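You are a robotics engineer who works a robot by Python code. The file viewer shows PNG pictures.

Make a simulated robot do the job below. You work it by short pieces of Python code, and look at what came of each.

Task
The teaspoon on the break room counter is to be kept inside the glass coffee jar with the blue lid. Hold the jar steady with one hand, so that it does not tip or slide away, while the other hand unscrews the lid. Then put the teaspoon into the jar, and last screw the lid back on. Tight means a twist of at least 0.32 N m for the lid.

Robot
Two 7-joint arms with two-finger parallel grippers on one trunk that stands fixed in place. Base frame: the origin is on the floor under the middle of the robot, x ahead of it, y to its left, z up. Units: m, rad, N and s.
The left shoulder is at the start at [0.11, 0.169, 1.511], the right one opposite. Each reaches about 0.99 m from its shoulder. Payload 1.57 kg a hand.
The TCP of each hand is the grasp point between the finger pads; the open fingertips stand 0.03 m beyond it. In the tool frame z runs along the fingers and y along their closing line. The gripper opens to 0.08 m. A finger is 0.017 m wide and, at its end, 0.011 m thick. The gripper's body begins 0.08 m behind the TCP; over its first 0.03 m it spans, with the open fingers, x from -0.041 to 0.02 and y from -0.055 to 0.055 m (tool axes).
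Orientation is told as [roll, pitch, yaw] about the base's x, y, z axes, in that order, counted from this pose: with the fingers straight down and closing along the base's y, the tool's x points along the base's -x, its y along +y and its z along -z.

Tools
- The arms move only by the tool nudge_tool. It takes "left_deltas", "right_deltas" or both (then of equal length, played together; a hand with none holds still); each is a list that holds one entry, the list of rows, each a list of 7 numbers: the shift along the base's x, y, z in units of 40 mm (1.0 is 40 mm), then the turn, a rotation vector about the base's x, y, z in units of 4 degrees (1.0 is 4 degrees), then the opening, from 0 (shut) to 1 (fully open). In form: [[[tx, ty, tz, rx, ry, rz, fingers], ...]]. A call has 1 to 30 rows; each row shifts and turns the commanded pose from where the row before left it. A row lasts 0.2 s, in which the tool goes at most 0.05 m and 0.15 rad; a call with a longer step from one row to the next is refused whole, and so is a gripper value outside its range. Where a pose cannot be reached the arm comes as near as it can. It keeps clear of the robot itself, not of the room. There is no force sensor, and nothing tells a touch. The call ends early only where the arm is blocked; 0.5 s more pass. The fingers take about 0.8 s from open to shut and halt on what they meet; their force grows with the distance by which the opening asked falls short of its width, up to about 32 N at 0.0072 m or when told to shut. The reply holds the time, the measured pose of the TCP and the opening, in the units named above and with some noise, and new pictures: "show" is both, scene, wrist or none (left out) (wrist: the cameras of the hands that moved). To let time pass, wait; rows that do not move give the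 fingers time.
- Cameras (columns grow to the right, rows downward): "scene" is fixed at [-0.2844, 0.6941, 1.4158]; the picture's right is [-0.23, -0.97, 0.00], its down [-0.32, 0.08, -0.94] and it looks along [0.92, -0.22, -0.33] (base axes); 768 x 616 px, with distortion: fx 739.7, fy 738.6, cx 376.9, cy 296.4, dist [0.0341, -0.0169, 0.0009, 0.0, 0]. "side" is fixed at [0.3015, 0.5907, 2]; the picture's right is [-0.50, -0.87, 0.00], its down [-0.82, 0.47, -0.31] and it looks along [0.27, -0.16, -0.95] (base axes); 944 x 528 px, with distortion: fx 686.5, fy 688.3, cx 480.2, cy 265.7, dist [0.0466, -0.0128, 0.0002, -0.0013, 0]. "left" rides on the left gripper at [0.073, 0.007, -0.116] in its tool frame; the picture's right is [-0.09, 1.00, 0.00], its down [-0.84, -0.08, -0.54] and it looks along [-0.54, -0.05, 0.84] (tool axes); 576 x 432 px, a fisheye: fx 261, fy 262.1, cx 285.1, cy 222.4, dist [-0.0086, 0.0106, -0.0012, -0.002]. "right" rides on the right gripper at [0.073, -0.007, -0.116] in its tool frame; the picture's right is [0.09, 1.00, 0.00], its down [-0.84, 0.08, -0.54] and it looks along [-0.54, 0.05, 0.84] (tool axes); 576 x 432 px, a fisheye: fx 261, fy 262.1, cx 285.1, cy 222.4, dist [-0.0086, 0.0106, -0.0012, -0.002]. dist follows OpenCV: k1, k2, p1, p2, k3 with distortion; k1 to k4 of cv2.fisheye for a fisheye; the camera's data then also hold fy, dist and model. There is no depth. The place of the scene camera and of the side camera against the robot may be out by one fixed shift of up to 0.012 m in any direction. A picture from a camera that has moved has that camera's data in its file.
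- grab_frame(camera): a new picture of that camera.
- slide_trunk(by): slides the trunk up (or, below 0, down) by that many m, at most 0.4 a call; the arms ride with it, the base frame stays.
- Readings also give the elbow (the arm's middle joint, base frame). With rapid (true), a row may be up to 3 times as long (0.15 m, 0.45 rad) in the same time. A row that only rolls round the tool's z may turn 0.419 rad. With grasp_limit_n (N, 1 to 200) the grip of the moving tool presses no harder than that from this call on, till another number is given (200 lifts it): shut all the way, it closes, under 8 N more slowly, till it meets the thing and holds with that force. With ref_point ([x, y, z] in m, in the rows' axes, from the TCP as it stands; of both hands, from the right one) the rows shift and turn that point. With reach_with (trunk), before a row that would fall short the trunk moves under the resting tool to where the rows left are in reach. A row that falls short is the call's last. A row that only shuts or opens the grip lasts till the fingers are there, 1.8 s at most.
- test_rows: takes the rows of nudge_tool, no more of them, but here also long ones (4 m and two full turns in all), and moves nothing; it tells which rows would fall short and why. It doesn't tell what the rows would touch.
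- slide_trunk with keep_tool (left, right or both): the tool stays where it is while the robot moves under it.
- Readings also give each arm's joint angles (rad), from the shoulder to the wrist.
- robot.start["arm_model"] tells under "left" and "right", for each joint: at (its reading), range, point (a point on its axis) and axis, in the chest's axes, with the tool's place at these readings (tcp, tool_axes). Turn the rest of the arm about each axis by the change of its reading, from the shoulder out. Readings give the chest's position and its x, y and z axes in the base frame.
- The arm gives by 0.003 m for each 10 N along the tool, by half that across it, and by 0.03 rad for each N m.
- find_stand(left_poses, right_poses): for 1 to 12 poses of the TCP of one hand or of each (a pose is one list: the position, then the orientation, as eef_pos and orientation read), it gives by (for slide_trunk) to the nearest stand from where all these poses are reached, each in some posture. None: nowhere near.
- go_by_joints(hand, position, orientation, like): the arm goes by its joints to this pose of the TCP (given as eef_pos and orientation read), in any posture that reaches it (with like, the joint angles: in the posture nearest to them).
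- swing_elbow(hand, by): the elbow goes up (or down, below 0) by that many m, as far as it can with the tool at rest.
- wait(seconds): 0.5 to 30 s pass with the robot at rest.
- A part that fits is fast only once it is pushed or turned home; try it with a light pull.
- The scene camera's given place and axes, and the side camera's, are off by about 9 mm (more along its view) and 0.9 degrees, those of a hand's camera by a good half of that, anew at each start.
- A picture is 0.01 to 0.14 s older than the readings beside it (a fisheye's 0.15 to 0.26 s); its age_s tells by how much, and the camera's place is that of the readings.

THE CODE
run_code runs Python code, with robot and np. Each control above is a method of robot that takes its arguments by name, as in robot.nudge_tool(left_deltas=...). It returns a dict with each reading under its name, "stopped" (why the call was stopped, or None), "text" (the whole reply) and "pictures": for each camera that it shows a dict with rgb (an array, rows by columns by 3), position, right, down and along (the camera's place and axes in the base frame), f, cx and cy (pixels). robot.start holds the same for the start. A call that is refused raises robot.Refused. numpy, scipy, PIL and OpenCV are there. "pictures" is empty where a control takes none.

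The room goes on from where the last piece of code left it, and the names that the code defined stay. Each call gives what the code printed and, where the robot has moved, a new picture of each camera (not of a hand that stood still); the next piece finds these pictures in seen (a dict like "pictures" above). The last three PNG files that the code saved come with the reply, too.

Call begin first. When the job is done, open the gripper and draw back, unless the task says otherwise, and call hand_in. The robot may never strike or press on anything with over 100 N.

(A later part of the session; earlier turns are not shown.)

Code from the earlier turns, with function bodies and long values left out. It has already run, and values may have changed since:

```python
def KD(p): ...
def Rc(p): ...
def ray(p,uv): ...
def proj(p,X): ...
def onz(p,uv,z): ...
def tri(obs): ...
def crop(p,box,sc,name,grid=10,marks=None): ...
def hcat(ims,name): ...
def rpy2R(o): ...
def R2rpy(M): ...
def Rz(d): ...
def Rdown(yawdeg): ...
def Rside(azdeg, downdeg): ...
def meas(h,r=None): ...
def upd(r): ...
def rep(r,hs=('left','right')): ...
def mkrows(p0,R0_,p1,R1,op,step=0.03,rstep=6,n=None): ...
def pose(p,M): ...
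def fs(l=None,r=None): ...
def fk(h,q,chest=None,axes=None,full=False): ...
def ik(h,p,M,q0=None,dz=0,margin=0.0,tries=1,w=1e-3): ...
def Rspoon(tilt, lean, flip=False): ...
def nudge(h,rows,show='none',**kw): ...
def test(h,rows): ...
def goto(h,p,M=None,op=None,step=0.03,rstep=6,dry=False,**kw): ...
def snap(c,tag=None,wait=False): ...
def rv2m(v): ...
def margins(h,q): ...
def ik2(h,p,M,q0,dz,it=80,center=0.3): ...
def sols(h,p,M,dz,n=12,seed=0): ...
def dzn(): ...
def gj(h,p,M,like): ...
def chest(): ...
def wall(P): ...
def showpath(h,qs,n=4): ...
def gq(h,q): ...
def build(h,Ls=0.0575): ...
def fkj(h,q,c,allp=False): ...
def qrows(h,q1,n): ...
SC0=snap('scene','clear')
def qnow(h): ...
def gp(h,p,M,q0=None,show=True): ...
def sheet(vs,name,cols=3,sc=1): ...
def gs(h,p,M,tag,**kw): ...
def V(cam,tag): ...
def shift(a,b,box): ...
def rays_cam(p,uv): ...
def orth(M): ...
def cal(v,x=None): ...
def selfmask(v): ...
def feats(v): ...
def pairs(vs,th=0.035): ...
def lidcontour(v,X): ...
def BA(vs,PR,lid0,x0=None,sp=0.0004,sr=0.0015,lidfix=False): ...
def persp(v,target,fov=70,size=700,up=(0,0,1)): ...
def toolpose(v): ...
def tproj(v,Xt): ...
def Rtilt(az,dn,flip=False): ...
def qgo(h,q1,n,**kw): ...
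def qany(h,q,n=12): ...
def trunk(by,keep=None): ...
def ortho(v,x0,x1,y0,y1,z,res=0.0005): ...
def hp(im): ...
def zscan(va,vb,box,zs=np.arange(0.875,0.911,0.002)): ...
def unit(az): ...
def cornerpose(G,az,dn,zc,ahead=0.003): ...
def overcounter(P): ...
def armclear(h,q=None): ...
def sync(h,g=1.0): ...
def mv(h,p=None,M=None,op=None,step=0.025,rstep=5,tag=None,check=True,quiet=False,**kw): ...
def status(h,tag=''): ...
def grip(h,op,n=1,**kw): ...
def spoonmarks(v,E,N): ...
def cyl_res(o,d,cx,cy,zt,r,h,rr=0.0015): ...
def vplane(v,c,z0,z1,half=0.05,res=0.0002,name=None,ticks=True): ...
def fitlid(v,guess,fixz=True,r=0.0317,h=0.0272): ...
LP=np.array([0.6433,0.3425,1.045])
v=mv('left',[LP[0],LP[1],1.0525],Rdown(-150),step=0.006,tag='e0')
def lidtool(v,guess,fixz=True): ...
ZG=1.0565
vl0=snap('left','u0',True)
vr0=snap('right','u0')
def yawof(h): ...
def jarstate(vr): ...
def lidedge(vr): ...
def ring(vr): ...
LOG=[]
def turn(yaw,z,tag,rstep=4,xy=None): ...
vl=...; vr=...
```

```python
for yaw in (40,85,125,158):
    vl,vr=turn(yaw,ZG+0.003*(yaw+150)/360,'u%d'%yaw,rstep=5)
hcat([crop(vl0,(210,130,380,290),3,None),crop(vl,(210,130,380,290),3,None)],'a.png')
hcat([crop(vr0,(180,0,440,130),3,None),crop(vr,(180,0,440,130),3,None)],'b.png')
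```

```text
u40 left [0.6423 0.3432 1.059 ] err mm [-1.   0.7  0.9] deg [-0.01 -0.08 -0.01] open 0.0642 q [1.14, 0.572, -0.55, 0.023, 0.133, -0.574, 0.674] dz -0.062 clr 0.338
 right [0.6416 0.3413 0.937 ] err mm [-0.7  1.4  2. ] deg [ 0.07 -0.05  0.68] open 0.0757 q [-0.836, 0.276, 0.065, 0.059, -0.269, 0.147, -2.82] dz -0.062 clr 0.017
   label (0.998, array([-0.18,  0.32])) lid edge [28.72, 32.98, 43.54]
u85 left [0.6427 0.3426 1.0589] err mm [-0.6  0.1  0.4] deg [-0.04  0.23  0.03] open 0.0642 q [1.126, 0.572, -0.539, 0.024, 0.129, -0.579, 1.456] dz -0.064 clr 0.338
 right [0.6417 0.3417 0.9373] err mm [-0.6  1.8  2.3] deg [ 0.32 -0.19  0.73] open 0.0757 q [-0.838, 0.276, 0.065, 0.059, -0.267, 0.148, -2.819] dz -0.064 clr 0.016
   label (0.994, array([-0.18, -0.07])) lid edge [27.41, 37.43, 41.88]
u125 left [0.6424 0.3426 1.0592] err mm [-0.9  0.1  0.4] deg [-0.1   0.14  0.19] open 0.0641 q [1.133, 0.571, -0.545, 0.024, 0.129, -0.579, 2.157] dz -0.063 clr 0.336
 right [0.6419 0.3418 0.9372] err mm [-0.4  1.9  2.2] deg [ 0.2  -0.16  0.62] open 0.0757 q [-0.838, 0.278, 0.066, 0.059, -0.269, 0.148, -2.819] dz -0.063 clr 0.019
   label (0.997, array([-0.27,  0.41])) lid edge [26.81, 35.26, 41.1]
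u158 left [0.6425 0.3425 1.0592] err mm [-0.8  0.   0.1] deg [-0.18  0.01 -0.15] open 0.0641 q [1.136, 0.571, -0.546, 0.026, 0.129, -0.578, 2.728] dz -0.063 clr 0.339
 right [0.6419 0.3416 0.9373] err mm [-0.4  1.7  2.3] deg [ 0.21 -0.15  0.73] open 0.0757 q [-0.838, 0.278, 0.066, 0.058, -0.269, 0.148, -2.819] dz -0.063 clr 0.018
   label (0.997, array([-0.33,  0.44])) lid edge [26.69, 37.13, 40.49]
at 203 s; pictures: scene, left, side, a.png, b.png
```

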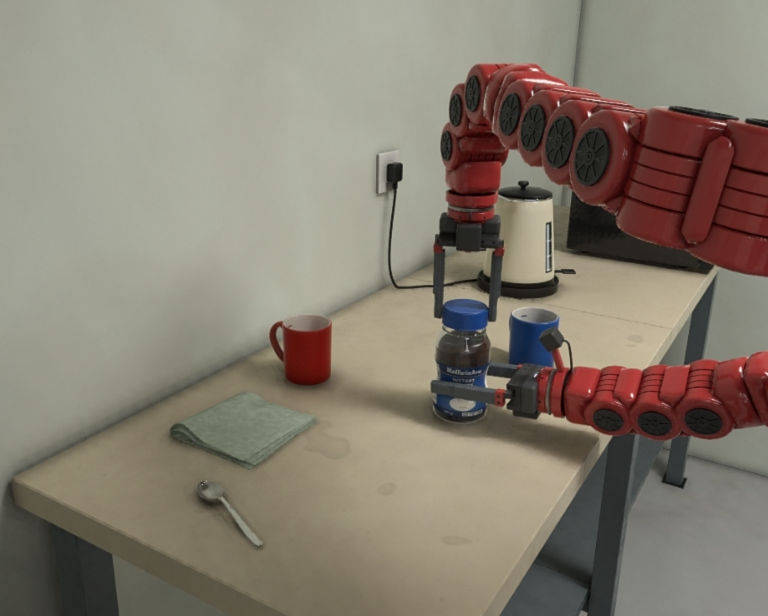

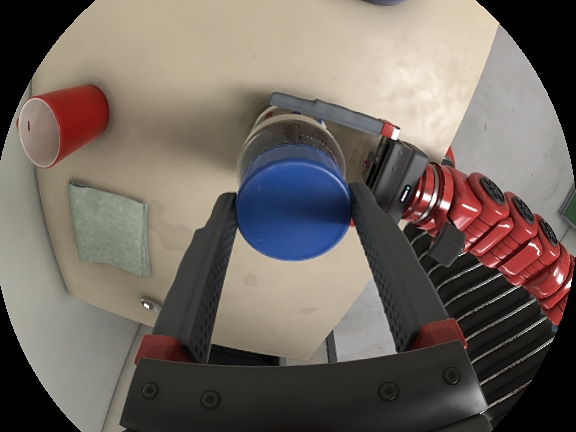

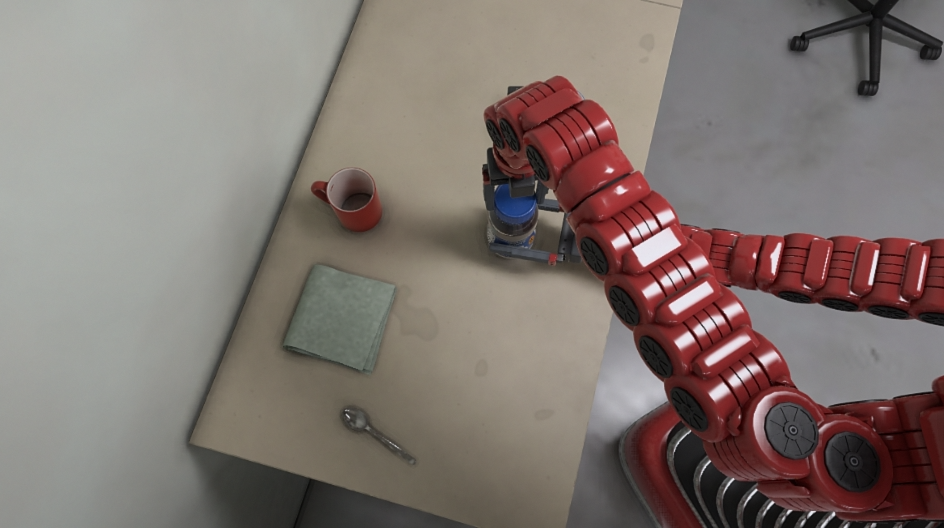

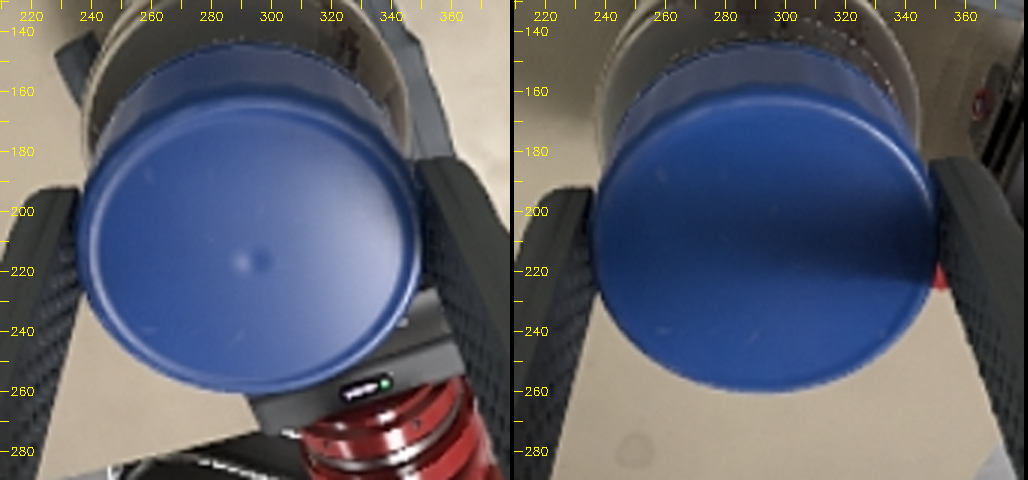

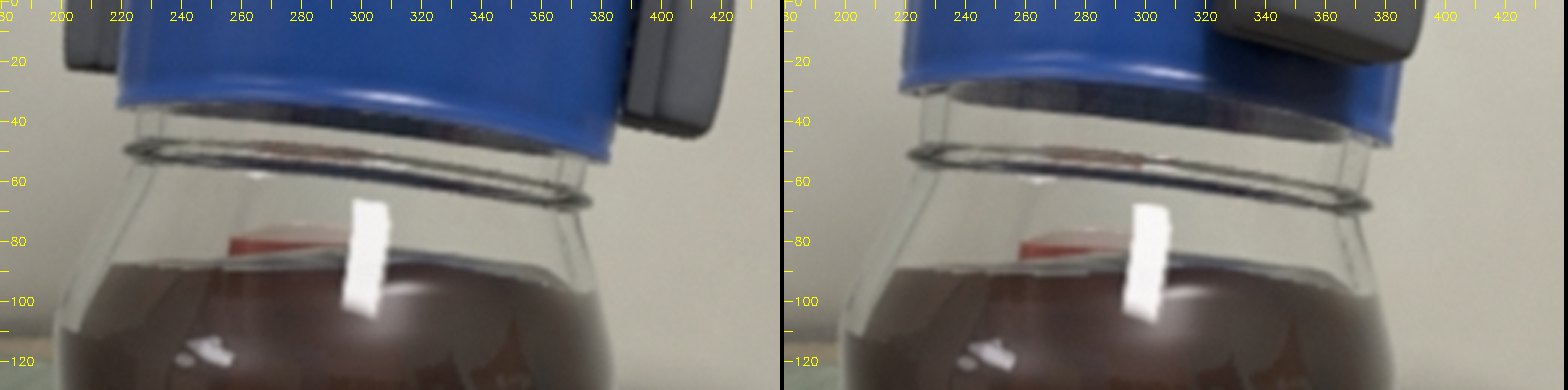

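```python
z158=ZG+0.003*308/360
vl,vr=turn(158,z158+0.0025,'pull1')
hcat([crop(V('right','u158'),(180,0,440,130),3,None),crop(vr,(180,0,440,130),3,None)],'b.png')
```

```text
pull1 left [0.6424 0.3423 1.0592] err mm [-0.9 -0.2 -2.4] deg [-0.18  0.01 -0.15] open 0.0641 q [1.14, 0.571, -0.548, 0.026, 0.129, -0.579, 2.731] dz -0.063 clr 0.338
 right [0.6418 0.3416 0.9373] err mm [-0.5  1.7  2.3] deg [ 0.2  -0.16  0.62] open 0.0757 q [-0.838, 0.276, 0.066, 0.061, -0.269, 0.147, -2.817] dz -0.063 clr 0.018
   label (0.996, array([-0.34,  0.58])) lid edge [26.82, 37.12, 40.45]
at 204 s; pictures: scene, side, b.png
```

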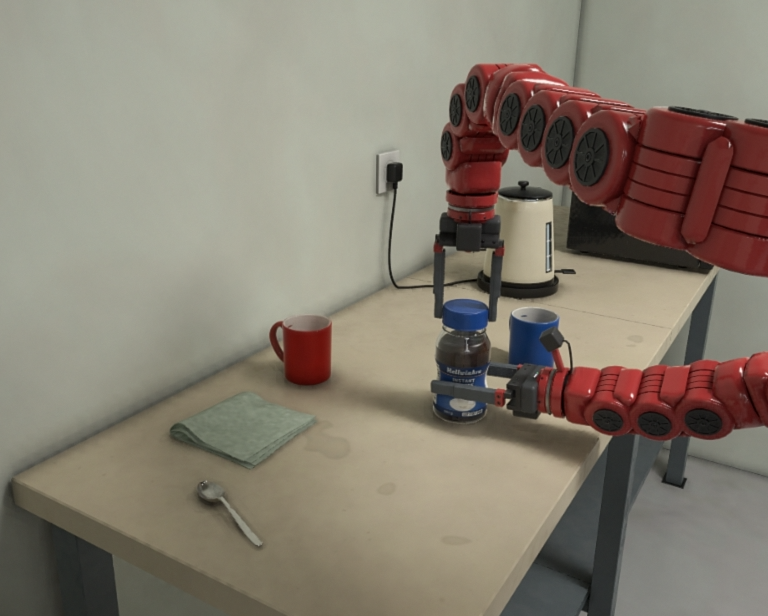

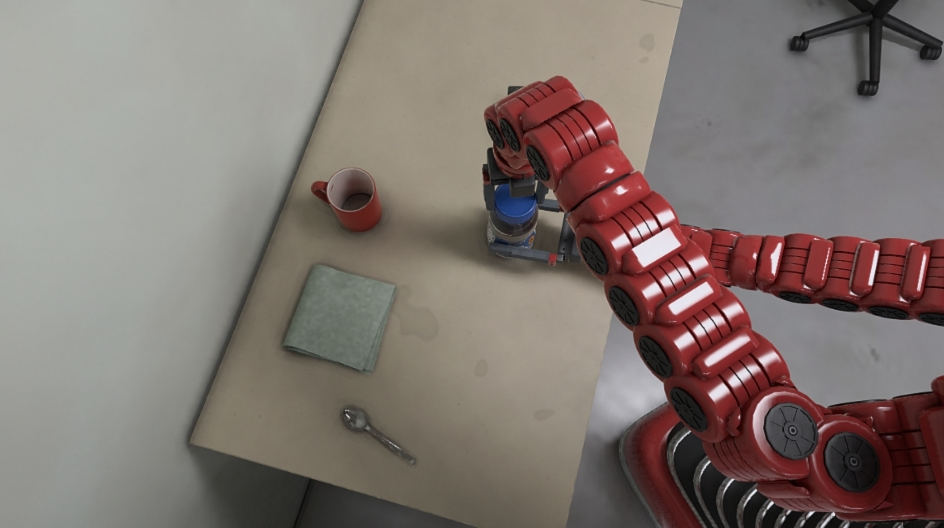

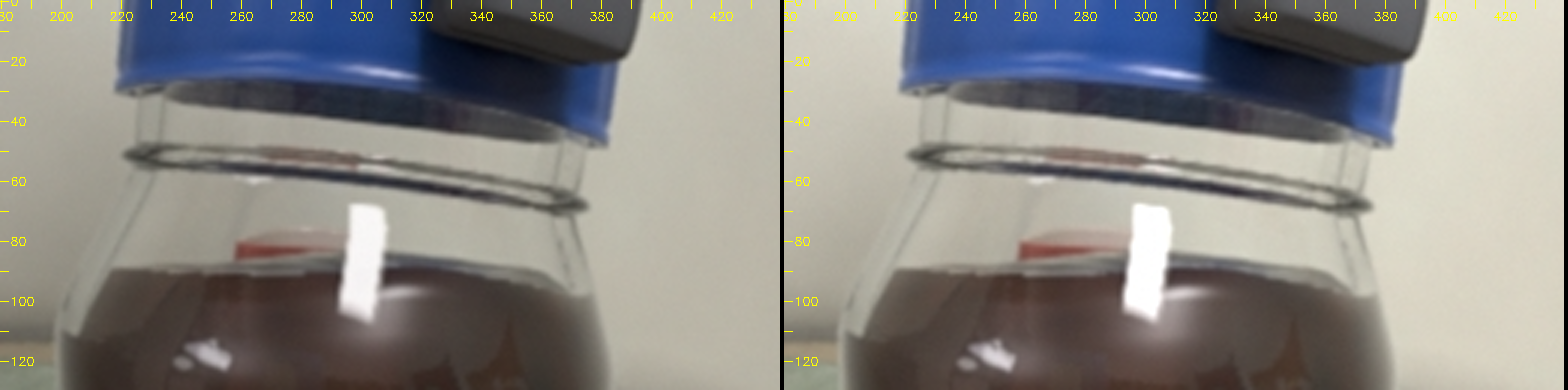

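```python
mv('left',[LP[0],LP[1],z158],Rdown(158))
grip('left',1.0,2)
vr=snap('right','rel1',True);print(lidedge(vr),jarstate(vr)[0]);status('right')
mv('left',[LP[0],LP[1],z158],Rdown(4),rstep=8)
v=mv('left',[LP[0],LP[1],z158],Rdown(-150),rstep=8,tag='e1')
print(lidtool(v,LP+[0,0,0.0045]),lidtool(v,LP+[0,0,0.0045],False));status('right')
vr=snap('right','rel2');print(lidedge(vr))
hcat([crop(v,(190,110,400,320),3,None),crop(vr,(180,0,440,120),3,None)],'a.png')
```

```text
left [0.6425 0.3424 1.0592] err mm [-0.8 -0.1  0.1] deg [-0.29  0.05 -0.15] open 0.0641 q [1.138, 0.571, -0.546, 0.026, 0.129, -0.579, 2.73] dz -0.063 clr 0.339
 left [0.6428 0.3427 1.0562] err mm [-0.5  0.2 -2.9] deg [-0.24  0.16 -0.15] open 0.0801 q [1.14, 0.569, -0.548, 0.024, 0.127, -0.576, 2.728] dz -0.063 clr 0.334
[26.78, 37.04, 40.39] (0.996, array([-0.35,  0.5 ]))
 right [0.6419 0.3417 0.9373] err mm [-0.4  1.8  2.3] deg [ 0.21 -0.15  0.62] open 0.0752 q [-0.838, 0.276, 0.065, 0.061, -0.269, 0.147, -2.819] dz -0.063 clr 0.018
 left [0.643  0.3423 1.0563] err mm [-0.3 -0.2 -2.8] deg [-0.06 -0.    0.18] open 0.0801 q [1.138, 0.569, -0.548, 0.026, 0.12, -0.578, 0.047] dz -0.063 clr 0.337
e1 left [0.6424 0.3435 1.057 ] err mm [-0.9  1.  -2.1] deg [0.2  0.11 0.06] open 0.0801 q [1.138, 0.569, -0.55, 0.024, 0.12, -0.576, -2.639] dz -0.063 clr 0.335
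(array([0.643 , 0.3434, 1.0495]), array([0.5, 0.4, 7.5]), 0.52) (array([0.6426, 0.3435, 1.0488]), array([0.2, 0.1, 8.2]), 0.72)
 right [0.6417 0.3425 0.9372] err mm [-0.6  2.6  2.2] deg [ 0.26 -0.18  0.73] open 0.0752 q [-0.838, 0.276, 0.065, 0.061, -0.269, 0.147, -2.819] dz -0.063 clr 0.018
[27.0, 37.16, 41.43]
at 215 s; pictures: scene, left, side, a.png
```

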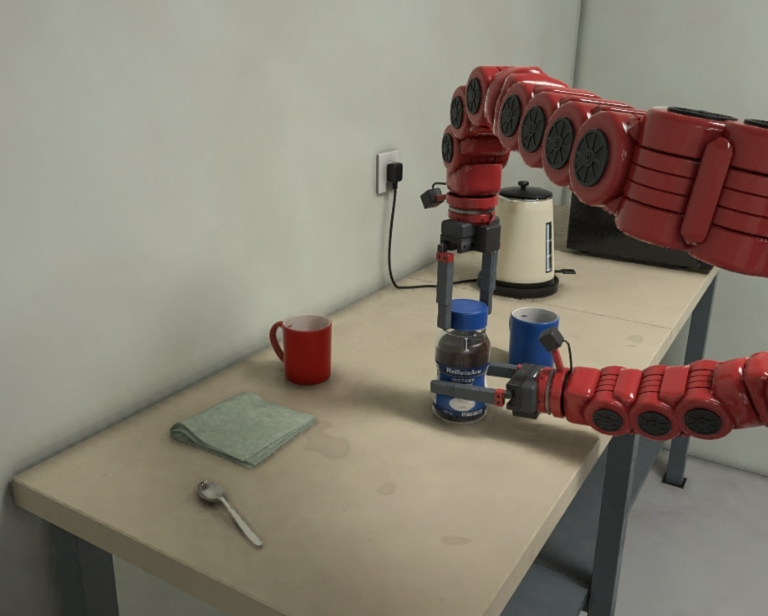

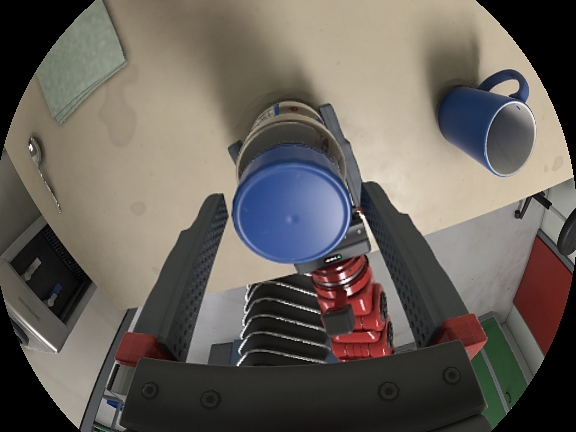

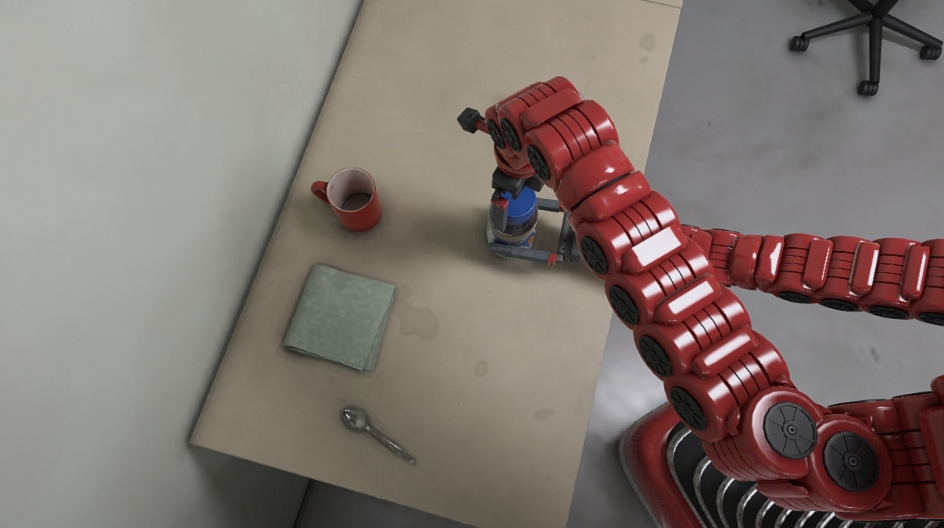

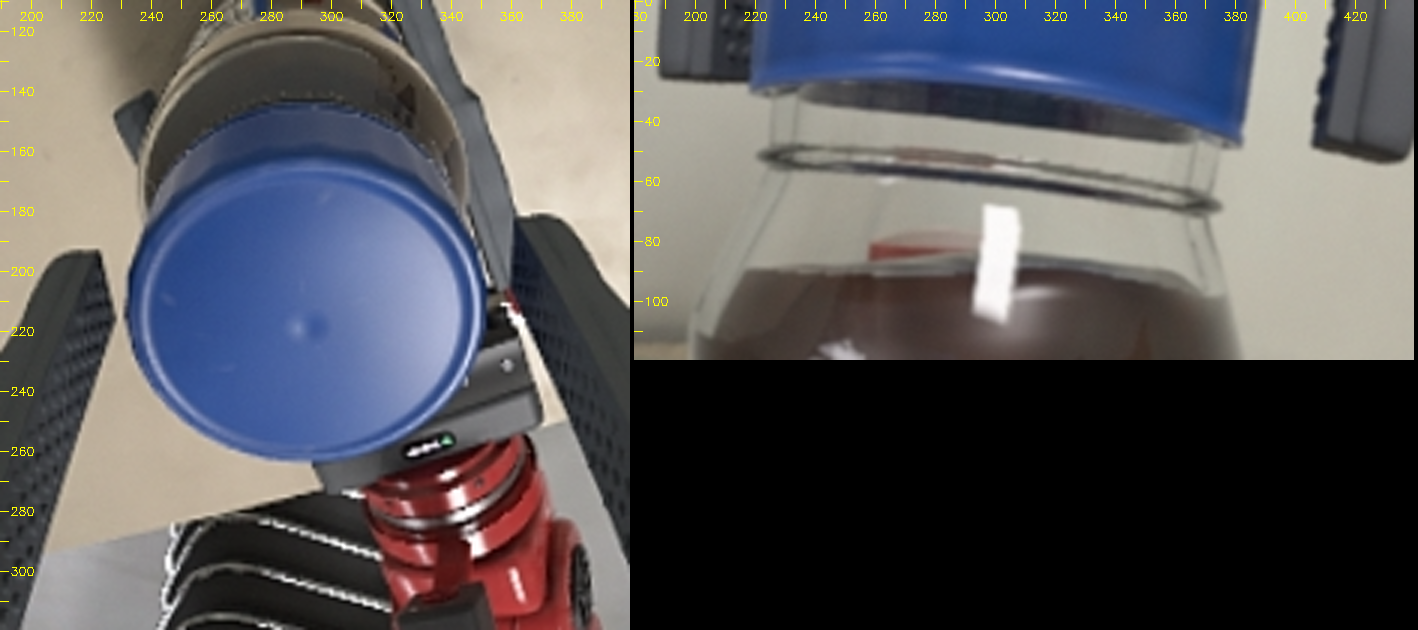

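```python
vs=snap('scene');print('jar bottom shift px',shift(SC0,vs,(432,400,490,424)),'shoulder',shift(SC0,vs,(434,345,492,378)))
sync('left')
ZG2=1.0595
mv('left',[LP[0]-0.0004,LP[1]+0.0005,ZG2],Rdown(-150));LP[:2]=[0.6429,0.343]
grip('left',0,1,grasp_limit_n=8)
grip('left',0,1,grasp_limit_n=200)
vl0=snap('left','w0',True);vr0=snap('right','w0');print(lidedge(vr0))
for yaw in (-120,-90,-60):
    vl,vr=turn(yaw,ZG2+0.004*(yaw+150)/360,'w%d'%yaw,rstep=5)
hcat([crop(vr0,(180,0,440,130),3,None),crop(vr,(180,0,440,130),3,None)],'b.png')
```

```text
jar bottom shift px (0.949, array([-1.11,  0.59])) shoulder (0.895, array([-1.21,  0.49]))
 left [0.6444 0.3432 1.0597] err mm [1.5 0.2 0.2] deg [-0.4  -0.23 -0.06] open 0.0801 q [1.143, 0.567, -0.55, 0.03, 0.124, -0.579, -2.641] dz -0.063 clr 0.339
 left [0.6446 0.3435 1.06  ] err mm [1.7 0.5 0.5] deg [-0.13 -0.01  0.23] open 0.0646 q [1.136, 0.569, -0.548, 0.028, 0.122, -0.579, -2.639] dz -0.063 clr 0.339
 left [0.6443 0.3433 1.06  ] err mm [1.4 0.3 0.5] deg [-0.02 -0.08  0.17] open 0.0643 q [1.138, 0.569, -0.55, 0.028, 0.122, -0.579, -2.641] dz -0.063 clr 0.339
[26.96, 37.01, 41.48]
w-120 left [0.6441 0.3434 1.0599] err mm [1.2 0.4 0.1] deg [-0.04 -0.18  0.14] open 0.0643 q [1.147, 0.565, -0.553, 0.031, 0.112, -0.583, -2.115] dz -0.063 clr 0.337
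 right [0.6416 0.3417 0.9366] err mm [-0.7  1.8  1.6] deg [ 0.29 -0.23  0.56] open 0.0752 q [-0.838, 0.276, 0.066, 0.061, -0.271, 0.147, -2.817] dz -0.063 clr 0.018
   label (0.996, array([-0.49,  0.77])) lid edge [27.34, 37.14, 41.68]
w-90 left [0.6446 0.3433 1.06  ] err mm [ 1.7  0.3 -0.2] deg [ 0.11 -0.06  0.22] open 0.0643 q [1.138, 0.56, -0.55, 0.037, 0.094, -0.586, -1.59] dz -0.063 clr 0.339
 right [0.6417 0.3419 0.9366] err mm [-0.6  2.   1.6] deg [ 0.33 -0.19  0.45] open 0.0752 q [-0.843, 0.276, 0.068, 0.059, -0.265, 0.147, -2.815] dz -0.063 clr 0.016
   label (0.996, array([-0.53,  0.86])) lid edge [26.24, 37.1, 41.65]
w-60 left [0.6433 0.343  1.0598] err mm [ 0.4  0.  -0.7] deg [ 0.17 -0.3  -0.05] open 0.0643 q [1.143, 0.548, -0.553, 0.038, 0.063, -0.583, -1.075] dz -0.052 clr 0.339
 right [0.6416 0.3422 0.9367] err mm [-0.7  2.3  1.7] deg [ 0.35 -0.25  0.56] open 0.0752 q [-0.831, 0.305, 0.061, 0.003, -0.22, 0.194, -2.892] dz -0.052 clr 0.017
   label (0.995, array([-0.55,  0.67])) lid edge [25.57, 35.49, 39.8]
at 228 s; pictures: scene, left, side, b.png
```

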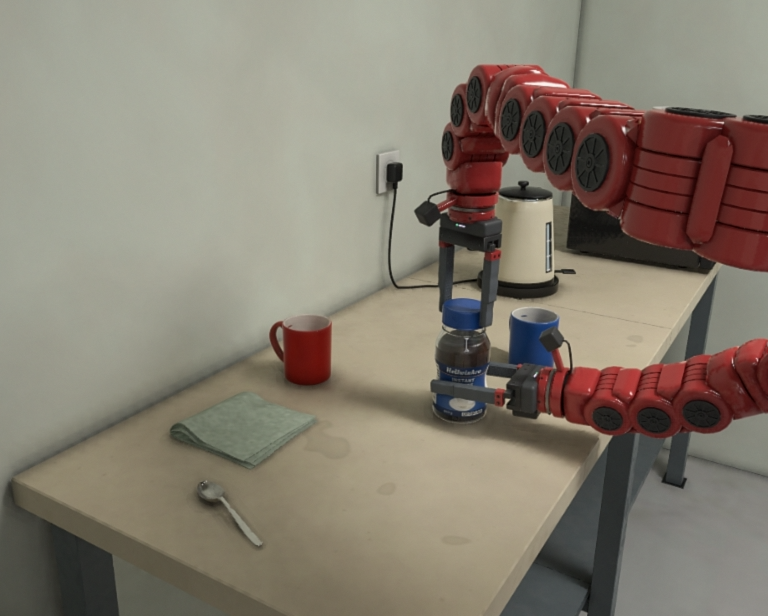

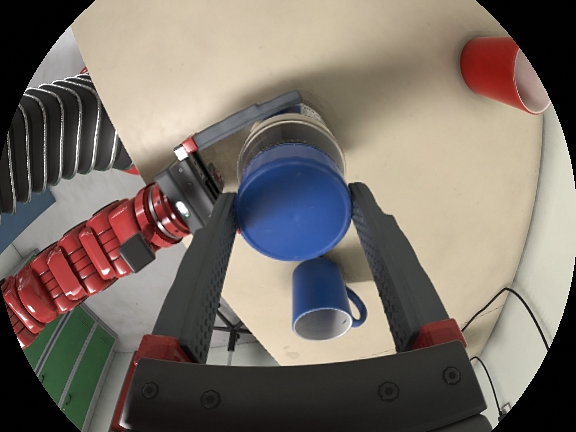

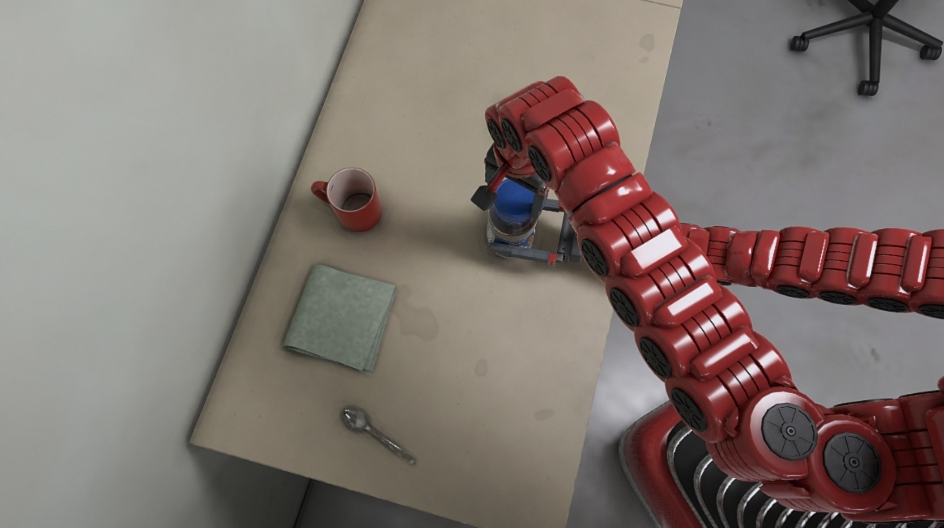

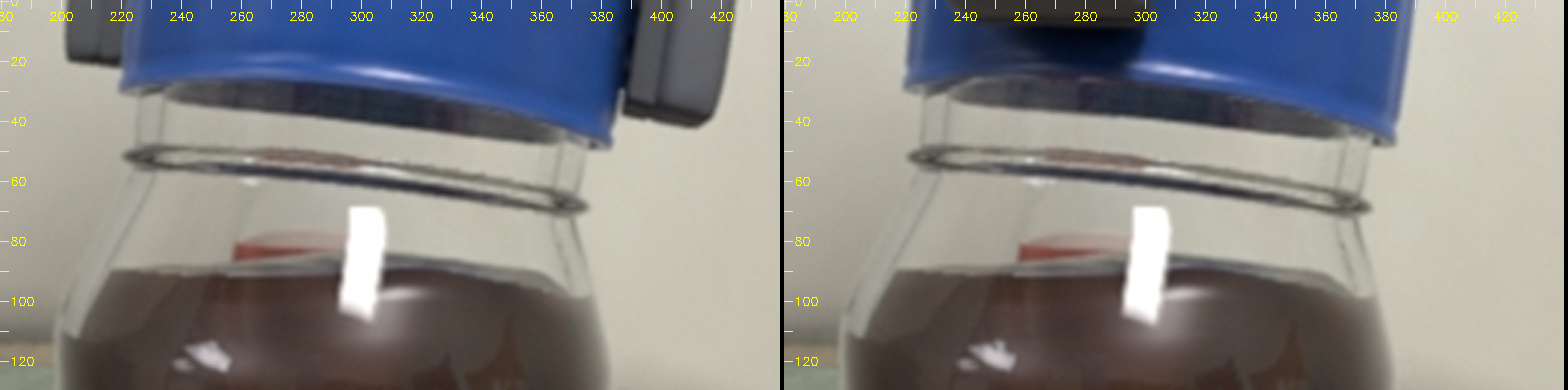

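```python
vl,vr=turn(-60,1.0655,'pull2')
hcat([crop(vr0,(180,0,440,130),3,None),crop(vr,(180,0,440,130),3,None)],'b.png')
```

```text
pull2 left [0.6438 0.3427 1.0646] err mm [ 0.9 -0.3 -0.9] deg [ 0.06 -0.1  -0.05] open 0.0643 q [1.141, 0.55, -0.552, 0.042, 0.066, -0.59, -1.075] dz -0.052 clr 0.344
 right [0.6418 0.3423 0.9367] err mm [-0.5  2.4  1.7] deg [ 0.37 -0.31  0.51] open 0.0755 q [-0.831, 0.305, 0.061, 0.003, -0.22, 0.194, -2.894] dz -0.052 clr 0.017
   label None lid edge [11.65, 29.08, 25.36]
at 230 s; pictures: scene, left, side, b.png
```

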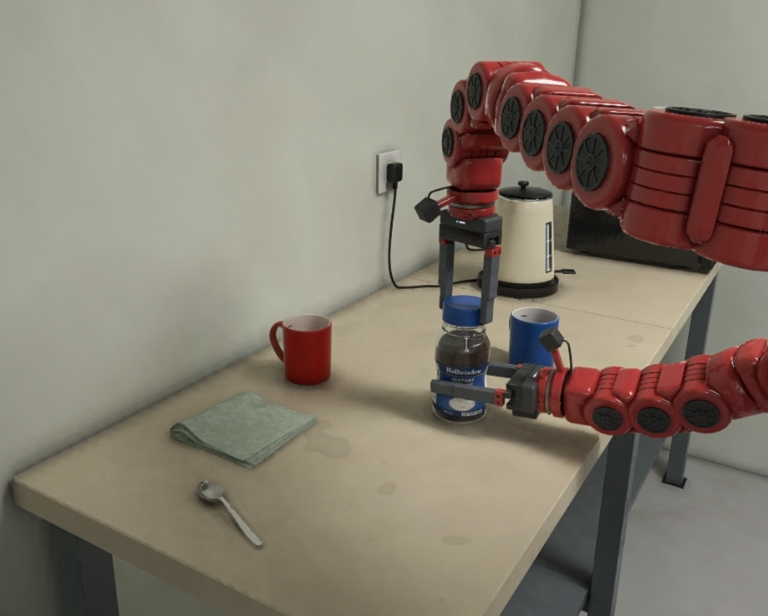

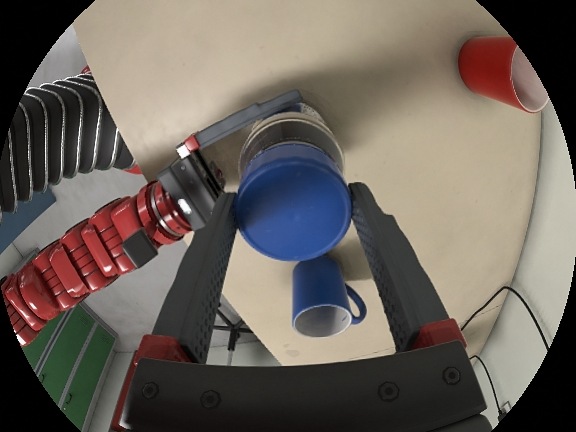

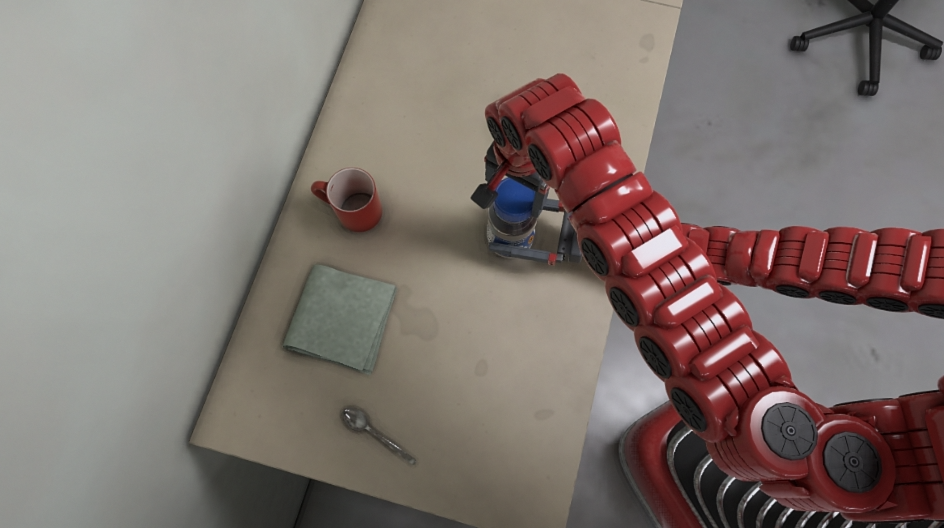

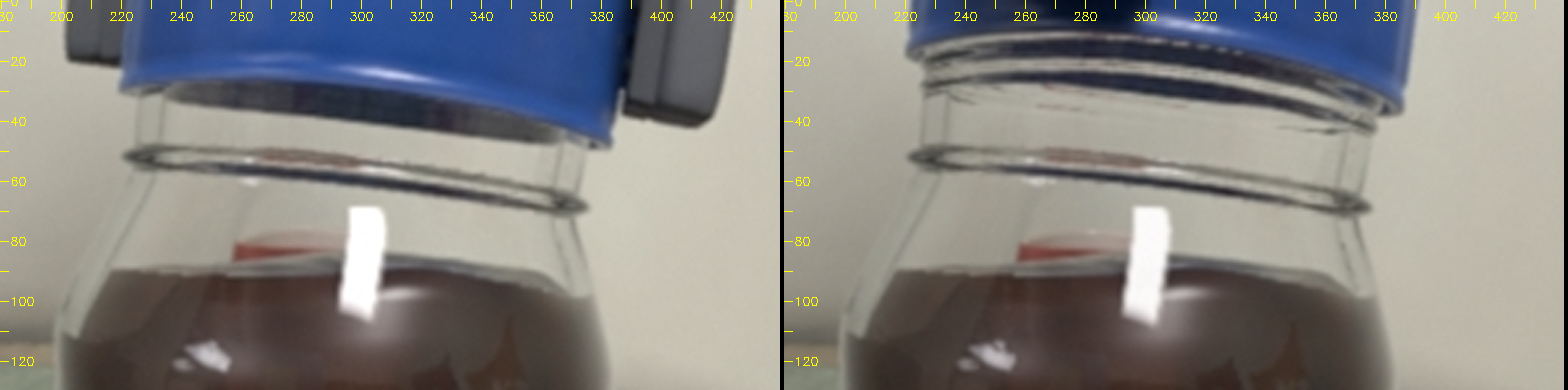

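```python
mv('left',[LP[0],LP[1],1.08],Rdown(-60),step=0.005)
mv('left',[LP[0],LP[1],1.10],Rdown(-60),step=0.008,tag='lift');vr=snap('right','open0');status('right')
REST=np.array([0.585,0.478])
v=mv('left',[REST[0],REST[1],1.09],Rdown(-45),step=0.02,tag='carry');status('right')
hcat([crop(V('left','carry'),(100,130,420,380),3,None),crop(vr,(180,0,440,130),3,None)],'b.png')
print(goto('left',[REST[0],REST[1],0.92],Rdown(-45),dry=True))
```

```text
left [0.6431 0.3431 1.0795] err mm [ 0.2  0.1 -0.5] deg [ 0.07 -0.35  0.07] open 0.0643 q [1.141, 0.552, -0.548, 0.054, 0.075, -0.607, -1.073] dz -0.052 clr 0.358
lift left [0.6448 0.3424 1.0992] err mm [ 1.9 -0.6 -0.8] deg [ 0.04 -0.31  0.07] open 0.0643 q [1.131, 0.559, -0.541, 0.066, 0.094, -0.627, -1.07] dz -0.051 clr 0.378
 right [0.6426 0.3429 0.9374] err mm [0.3 3.  2.4] deg [ 0.46 -0.38  0.73] open 0.0755 q [-0.82, 0.335, 0.056, -0.047, -0.199, 0.23, -2.937] dz -0.051 clr 0.017
carry left [0.5843 0.4778 1.0879] err mm [-0.7 -0.2 -2.1] deg [-0.   -0.24 -0.26] open 0.0643 q [1.363, 0.557, -0.522, 0.056, 0.087, -0.611, -1.089] dz -0.05 clr 0.369
 right [0.643  0.3431 0.9374] err mm [0.7 3.2 2.4] deg [ 0.46 -0.38  0.73] open 0.0755 q [-0.761, 0.337, 0.023, -0.051, -0.202, 0.232, -2.971] dz -0.05 clr 0.015
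every row is in reach
at 237 s; pictures: scene, left, side, b.png
```

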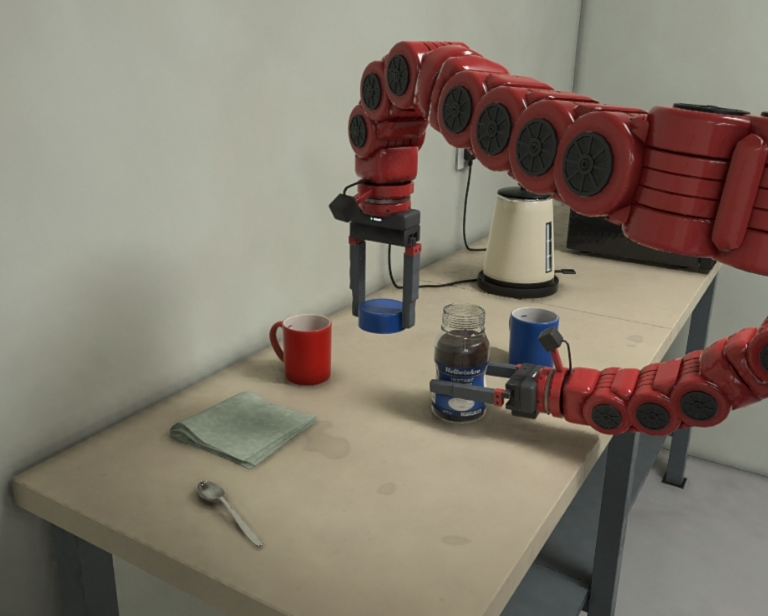

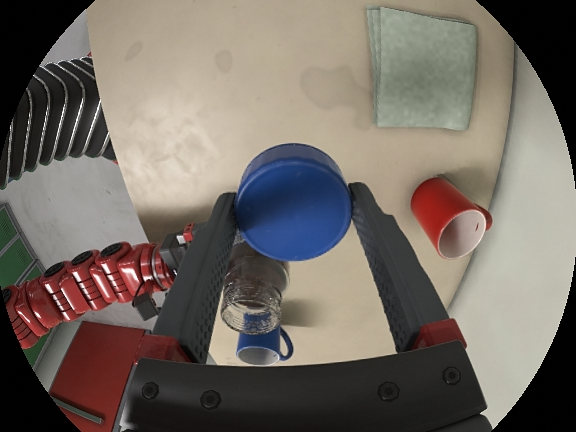

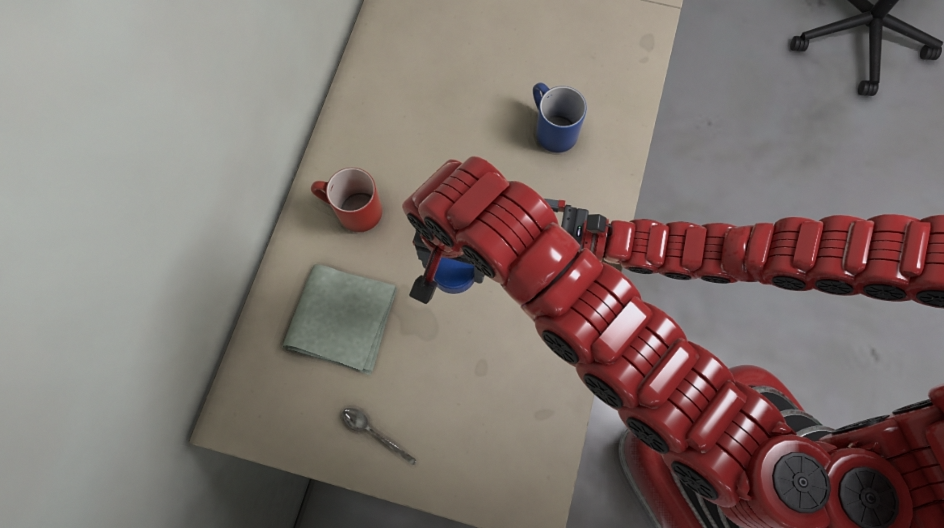

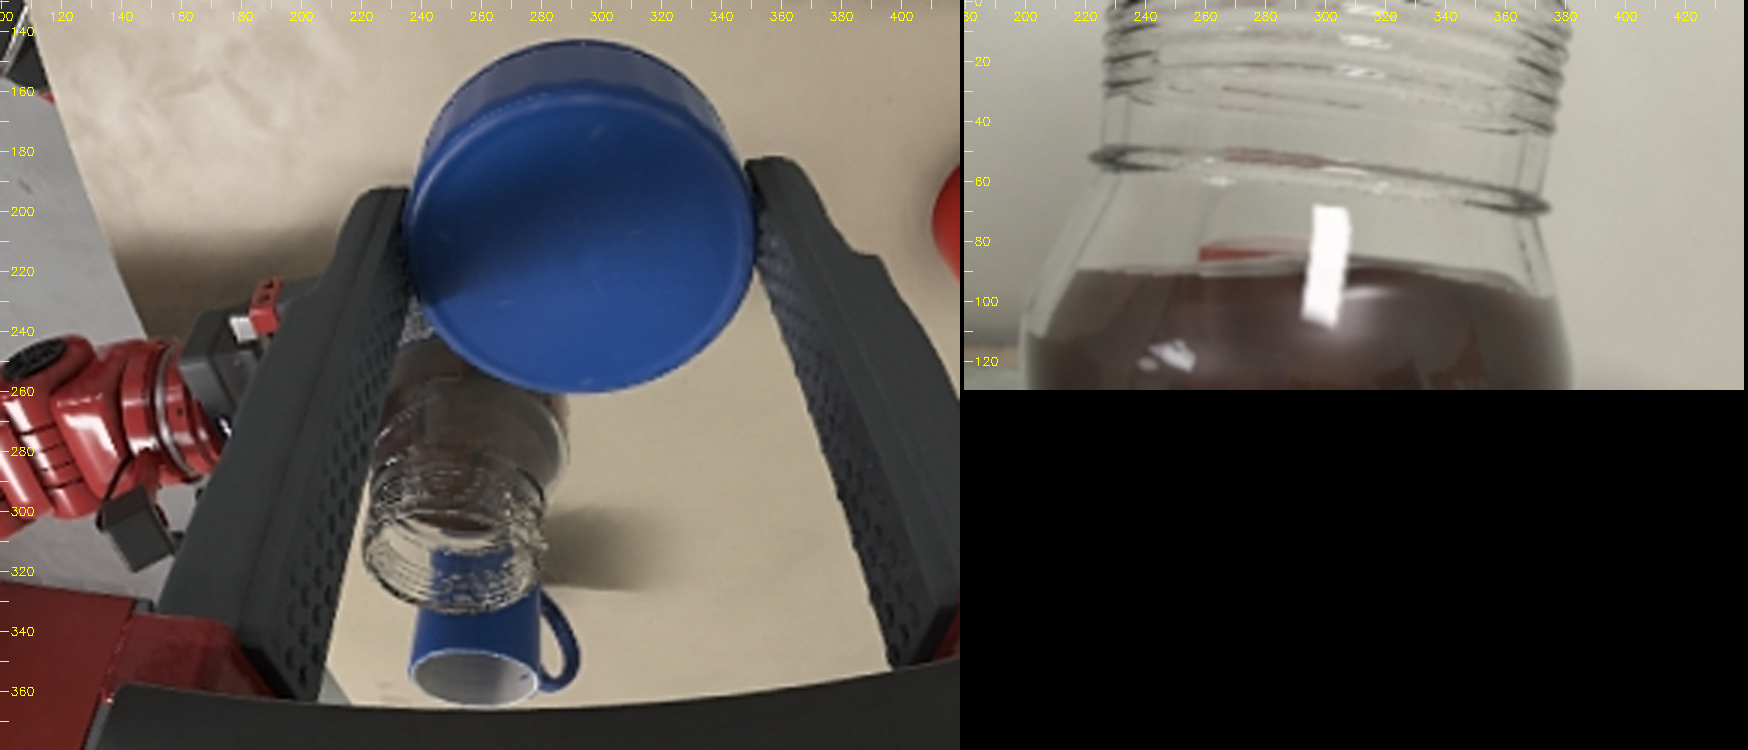

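```python
mv('left',[REST[0],REST[1],1.0],Rdown(-45),step=0.02);status('right')
trunk(-0.025,'both');status('left');status('right')
v=mv('left',[REST[0],REST[1],0.935],Rdown(-45),step=0.015,tag='set0');status('right')
```

```text
left [0.5845 0.4776 0.9988] err mm [-0.5 -0.4 -1.2] deg [-0.   -0.24 -0.38] open 0.0643 q [1.325, 0.534, -0.504, -0.014, 0.03, -0.508, -1.107] dz -0.05 clr 0.278
 right [0.643  0.3431 0.9374] err mm [0.7 3.2 2.4] deg [ 0.46 -0.38  0.62] open 0.0755 q [-0.761, 0.337, 0.023, -0.051, -0.202, 0.232, -2.971] dz -0.05 clr 0.015
left pos [0.5855, 0.4758, 1.0] rpy [0.06, -0.17, -45.38] open 0.0643 q [1.344, 0.55, -0.518, -0.005, 0.068, -0.527, -1.098] elb [0.3998, 0.4161, 1.294]
right pos [0.6424, 0.3425, 0.9374] rpy [-0.57, 85.03, -132.41] open 0.0755 q [-0.962, 0.262, 0.133, 0.086, -0.225, 0.122, -2.749] elb [0.3365, 0.0385, 1.0319]
t 242.7 stopped None
dz -0.0734
 left [0.5855 0.4758 1.    ] err mm [ 0.5 -2.2  0. ] deg [-0.08 -0.16 -0.38] open 0.0643 q [1.344, 0.55, -0.518, -0.005, 0.068, -0.527, -1.098] dz -0.073 clr 0.28
 right [0.6424 0.3425 0.9374] err mm [0.1 2.6 2.4] deg [0.05 0.02 0.16] open 0.0755 q [-0.962, 0.262, 0.133, 0.086, -0.225, 0.122, -2.749] dz -0.073 clr 0.019
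set0 left [0.5863 0.4756 0.9343] err mm [ 1.3 -2.4 -0.7] deg [-0.   -0.24 -0.38] open 0.0643 q [1.257, 0.525, -0.463, -0.047, 0.005, -0.459, -1.121] dz -0.073 clr 0.214
 right [0.6427 0.3413 0.9373] err mm [0.4 1.4 2.3] deg [0.06 0.02 0.1 ] open 0.0755 q [-0.962, 0.262, 0.133, 0.086, -0.227, 0.122, -2.749] dz -0.073 clr 0.019
at 245 s; pictures: scene, left, side
```

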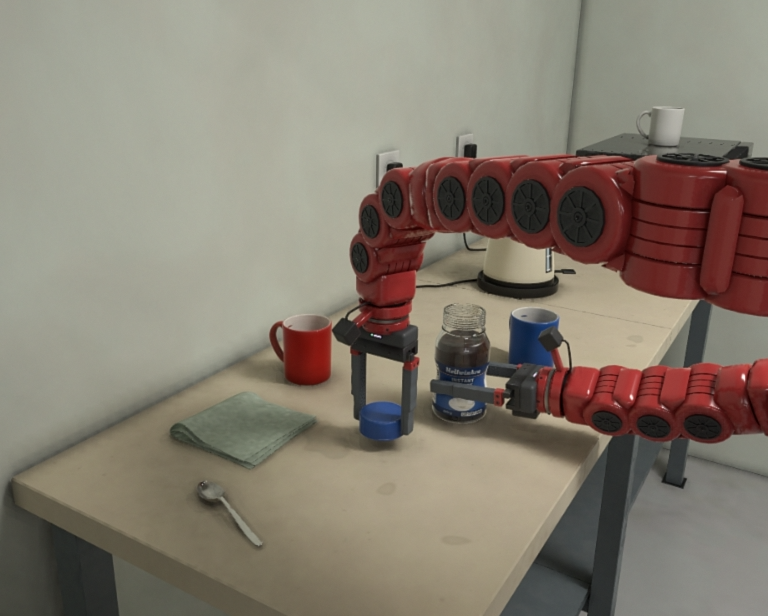

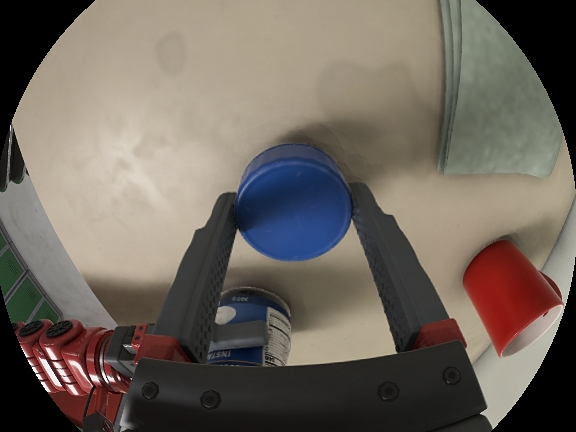

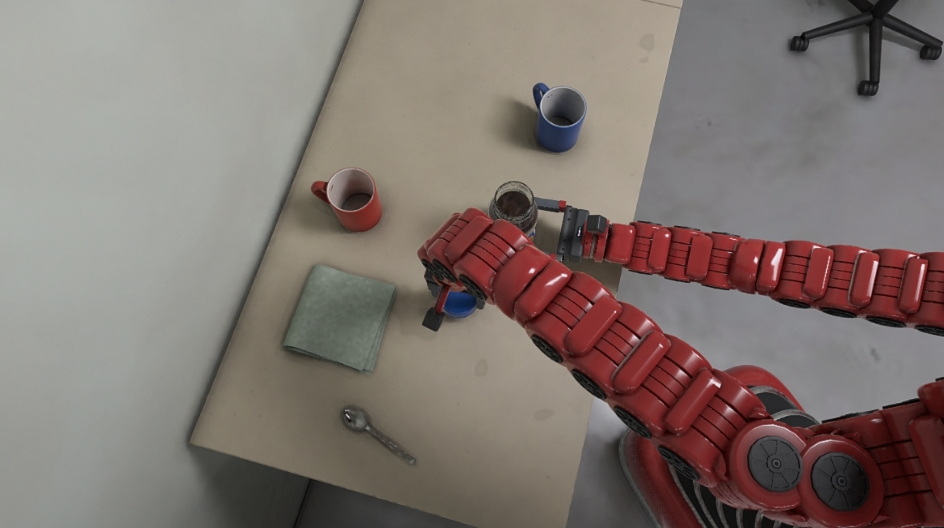

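```python
for z in (0.926,0.922,0.9185,0.916):
    v=mv('left',[REST[0],REST[1],z],Rdown(-45),step=0.004,tag='set')
    if meas('left')[0][2]-z>0.0012: print('contact');break
crop(v,(200,110,400,300),4,'a.png');
```

```text
set left [0.5862 0.4754 0.9252] err mm [ 1.2 -2.6 -0.8] deg [-0.   -0.24 -0.26] open 0.0643 q [1.236, 0.52, -0.449, -0.051, -0.007, -0.452, -1.126] dz -0.073 clr 0.204
set left [0.5858 0.4759 0.9208] err mm [ 0.8 -2.1 -1.2] deg [-0.   -0.24 -0.26] open 0.0643 q [1.227, 0.517, -0.442, -0.051, -0.014, -0.449, -1.129] dz -0.073 clr 0.201
set left [0.5867 0.4755 0.9182] err mm [ 1.7 -2.5 -0.3] deg [-0.   -0.24 -0.38] open 0.0643 q [1.215, 0.515, -0.435, -0.051, -0.021, -0.447, -1.133] dz -0.073 clr 0.198
set left [0.5866 0.477  0.9151] err mm [ 1.6 -1.  -0.9] deg [-0.   -0.24 -0.26] open 0.0643 q [1.204, 0.511, -0.428, -0.051, -0.026, -0.447, -1.134] dz -0.073 clr 0.193
at 250 s; pictures: scene, left, side, a.png
```

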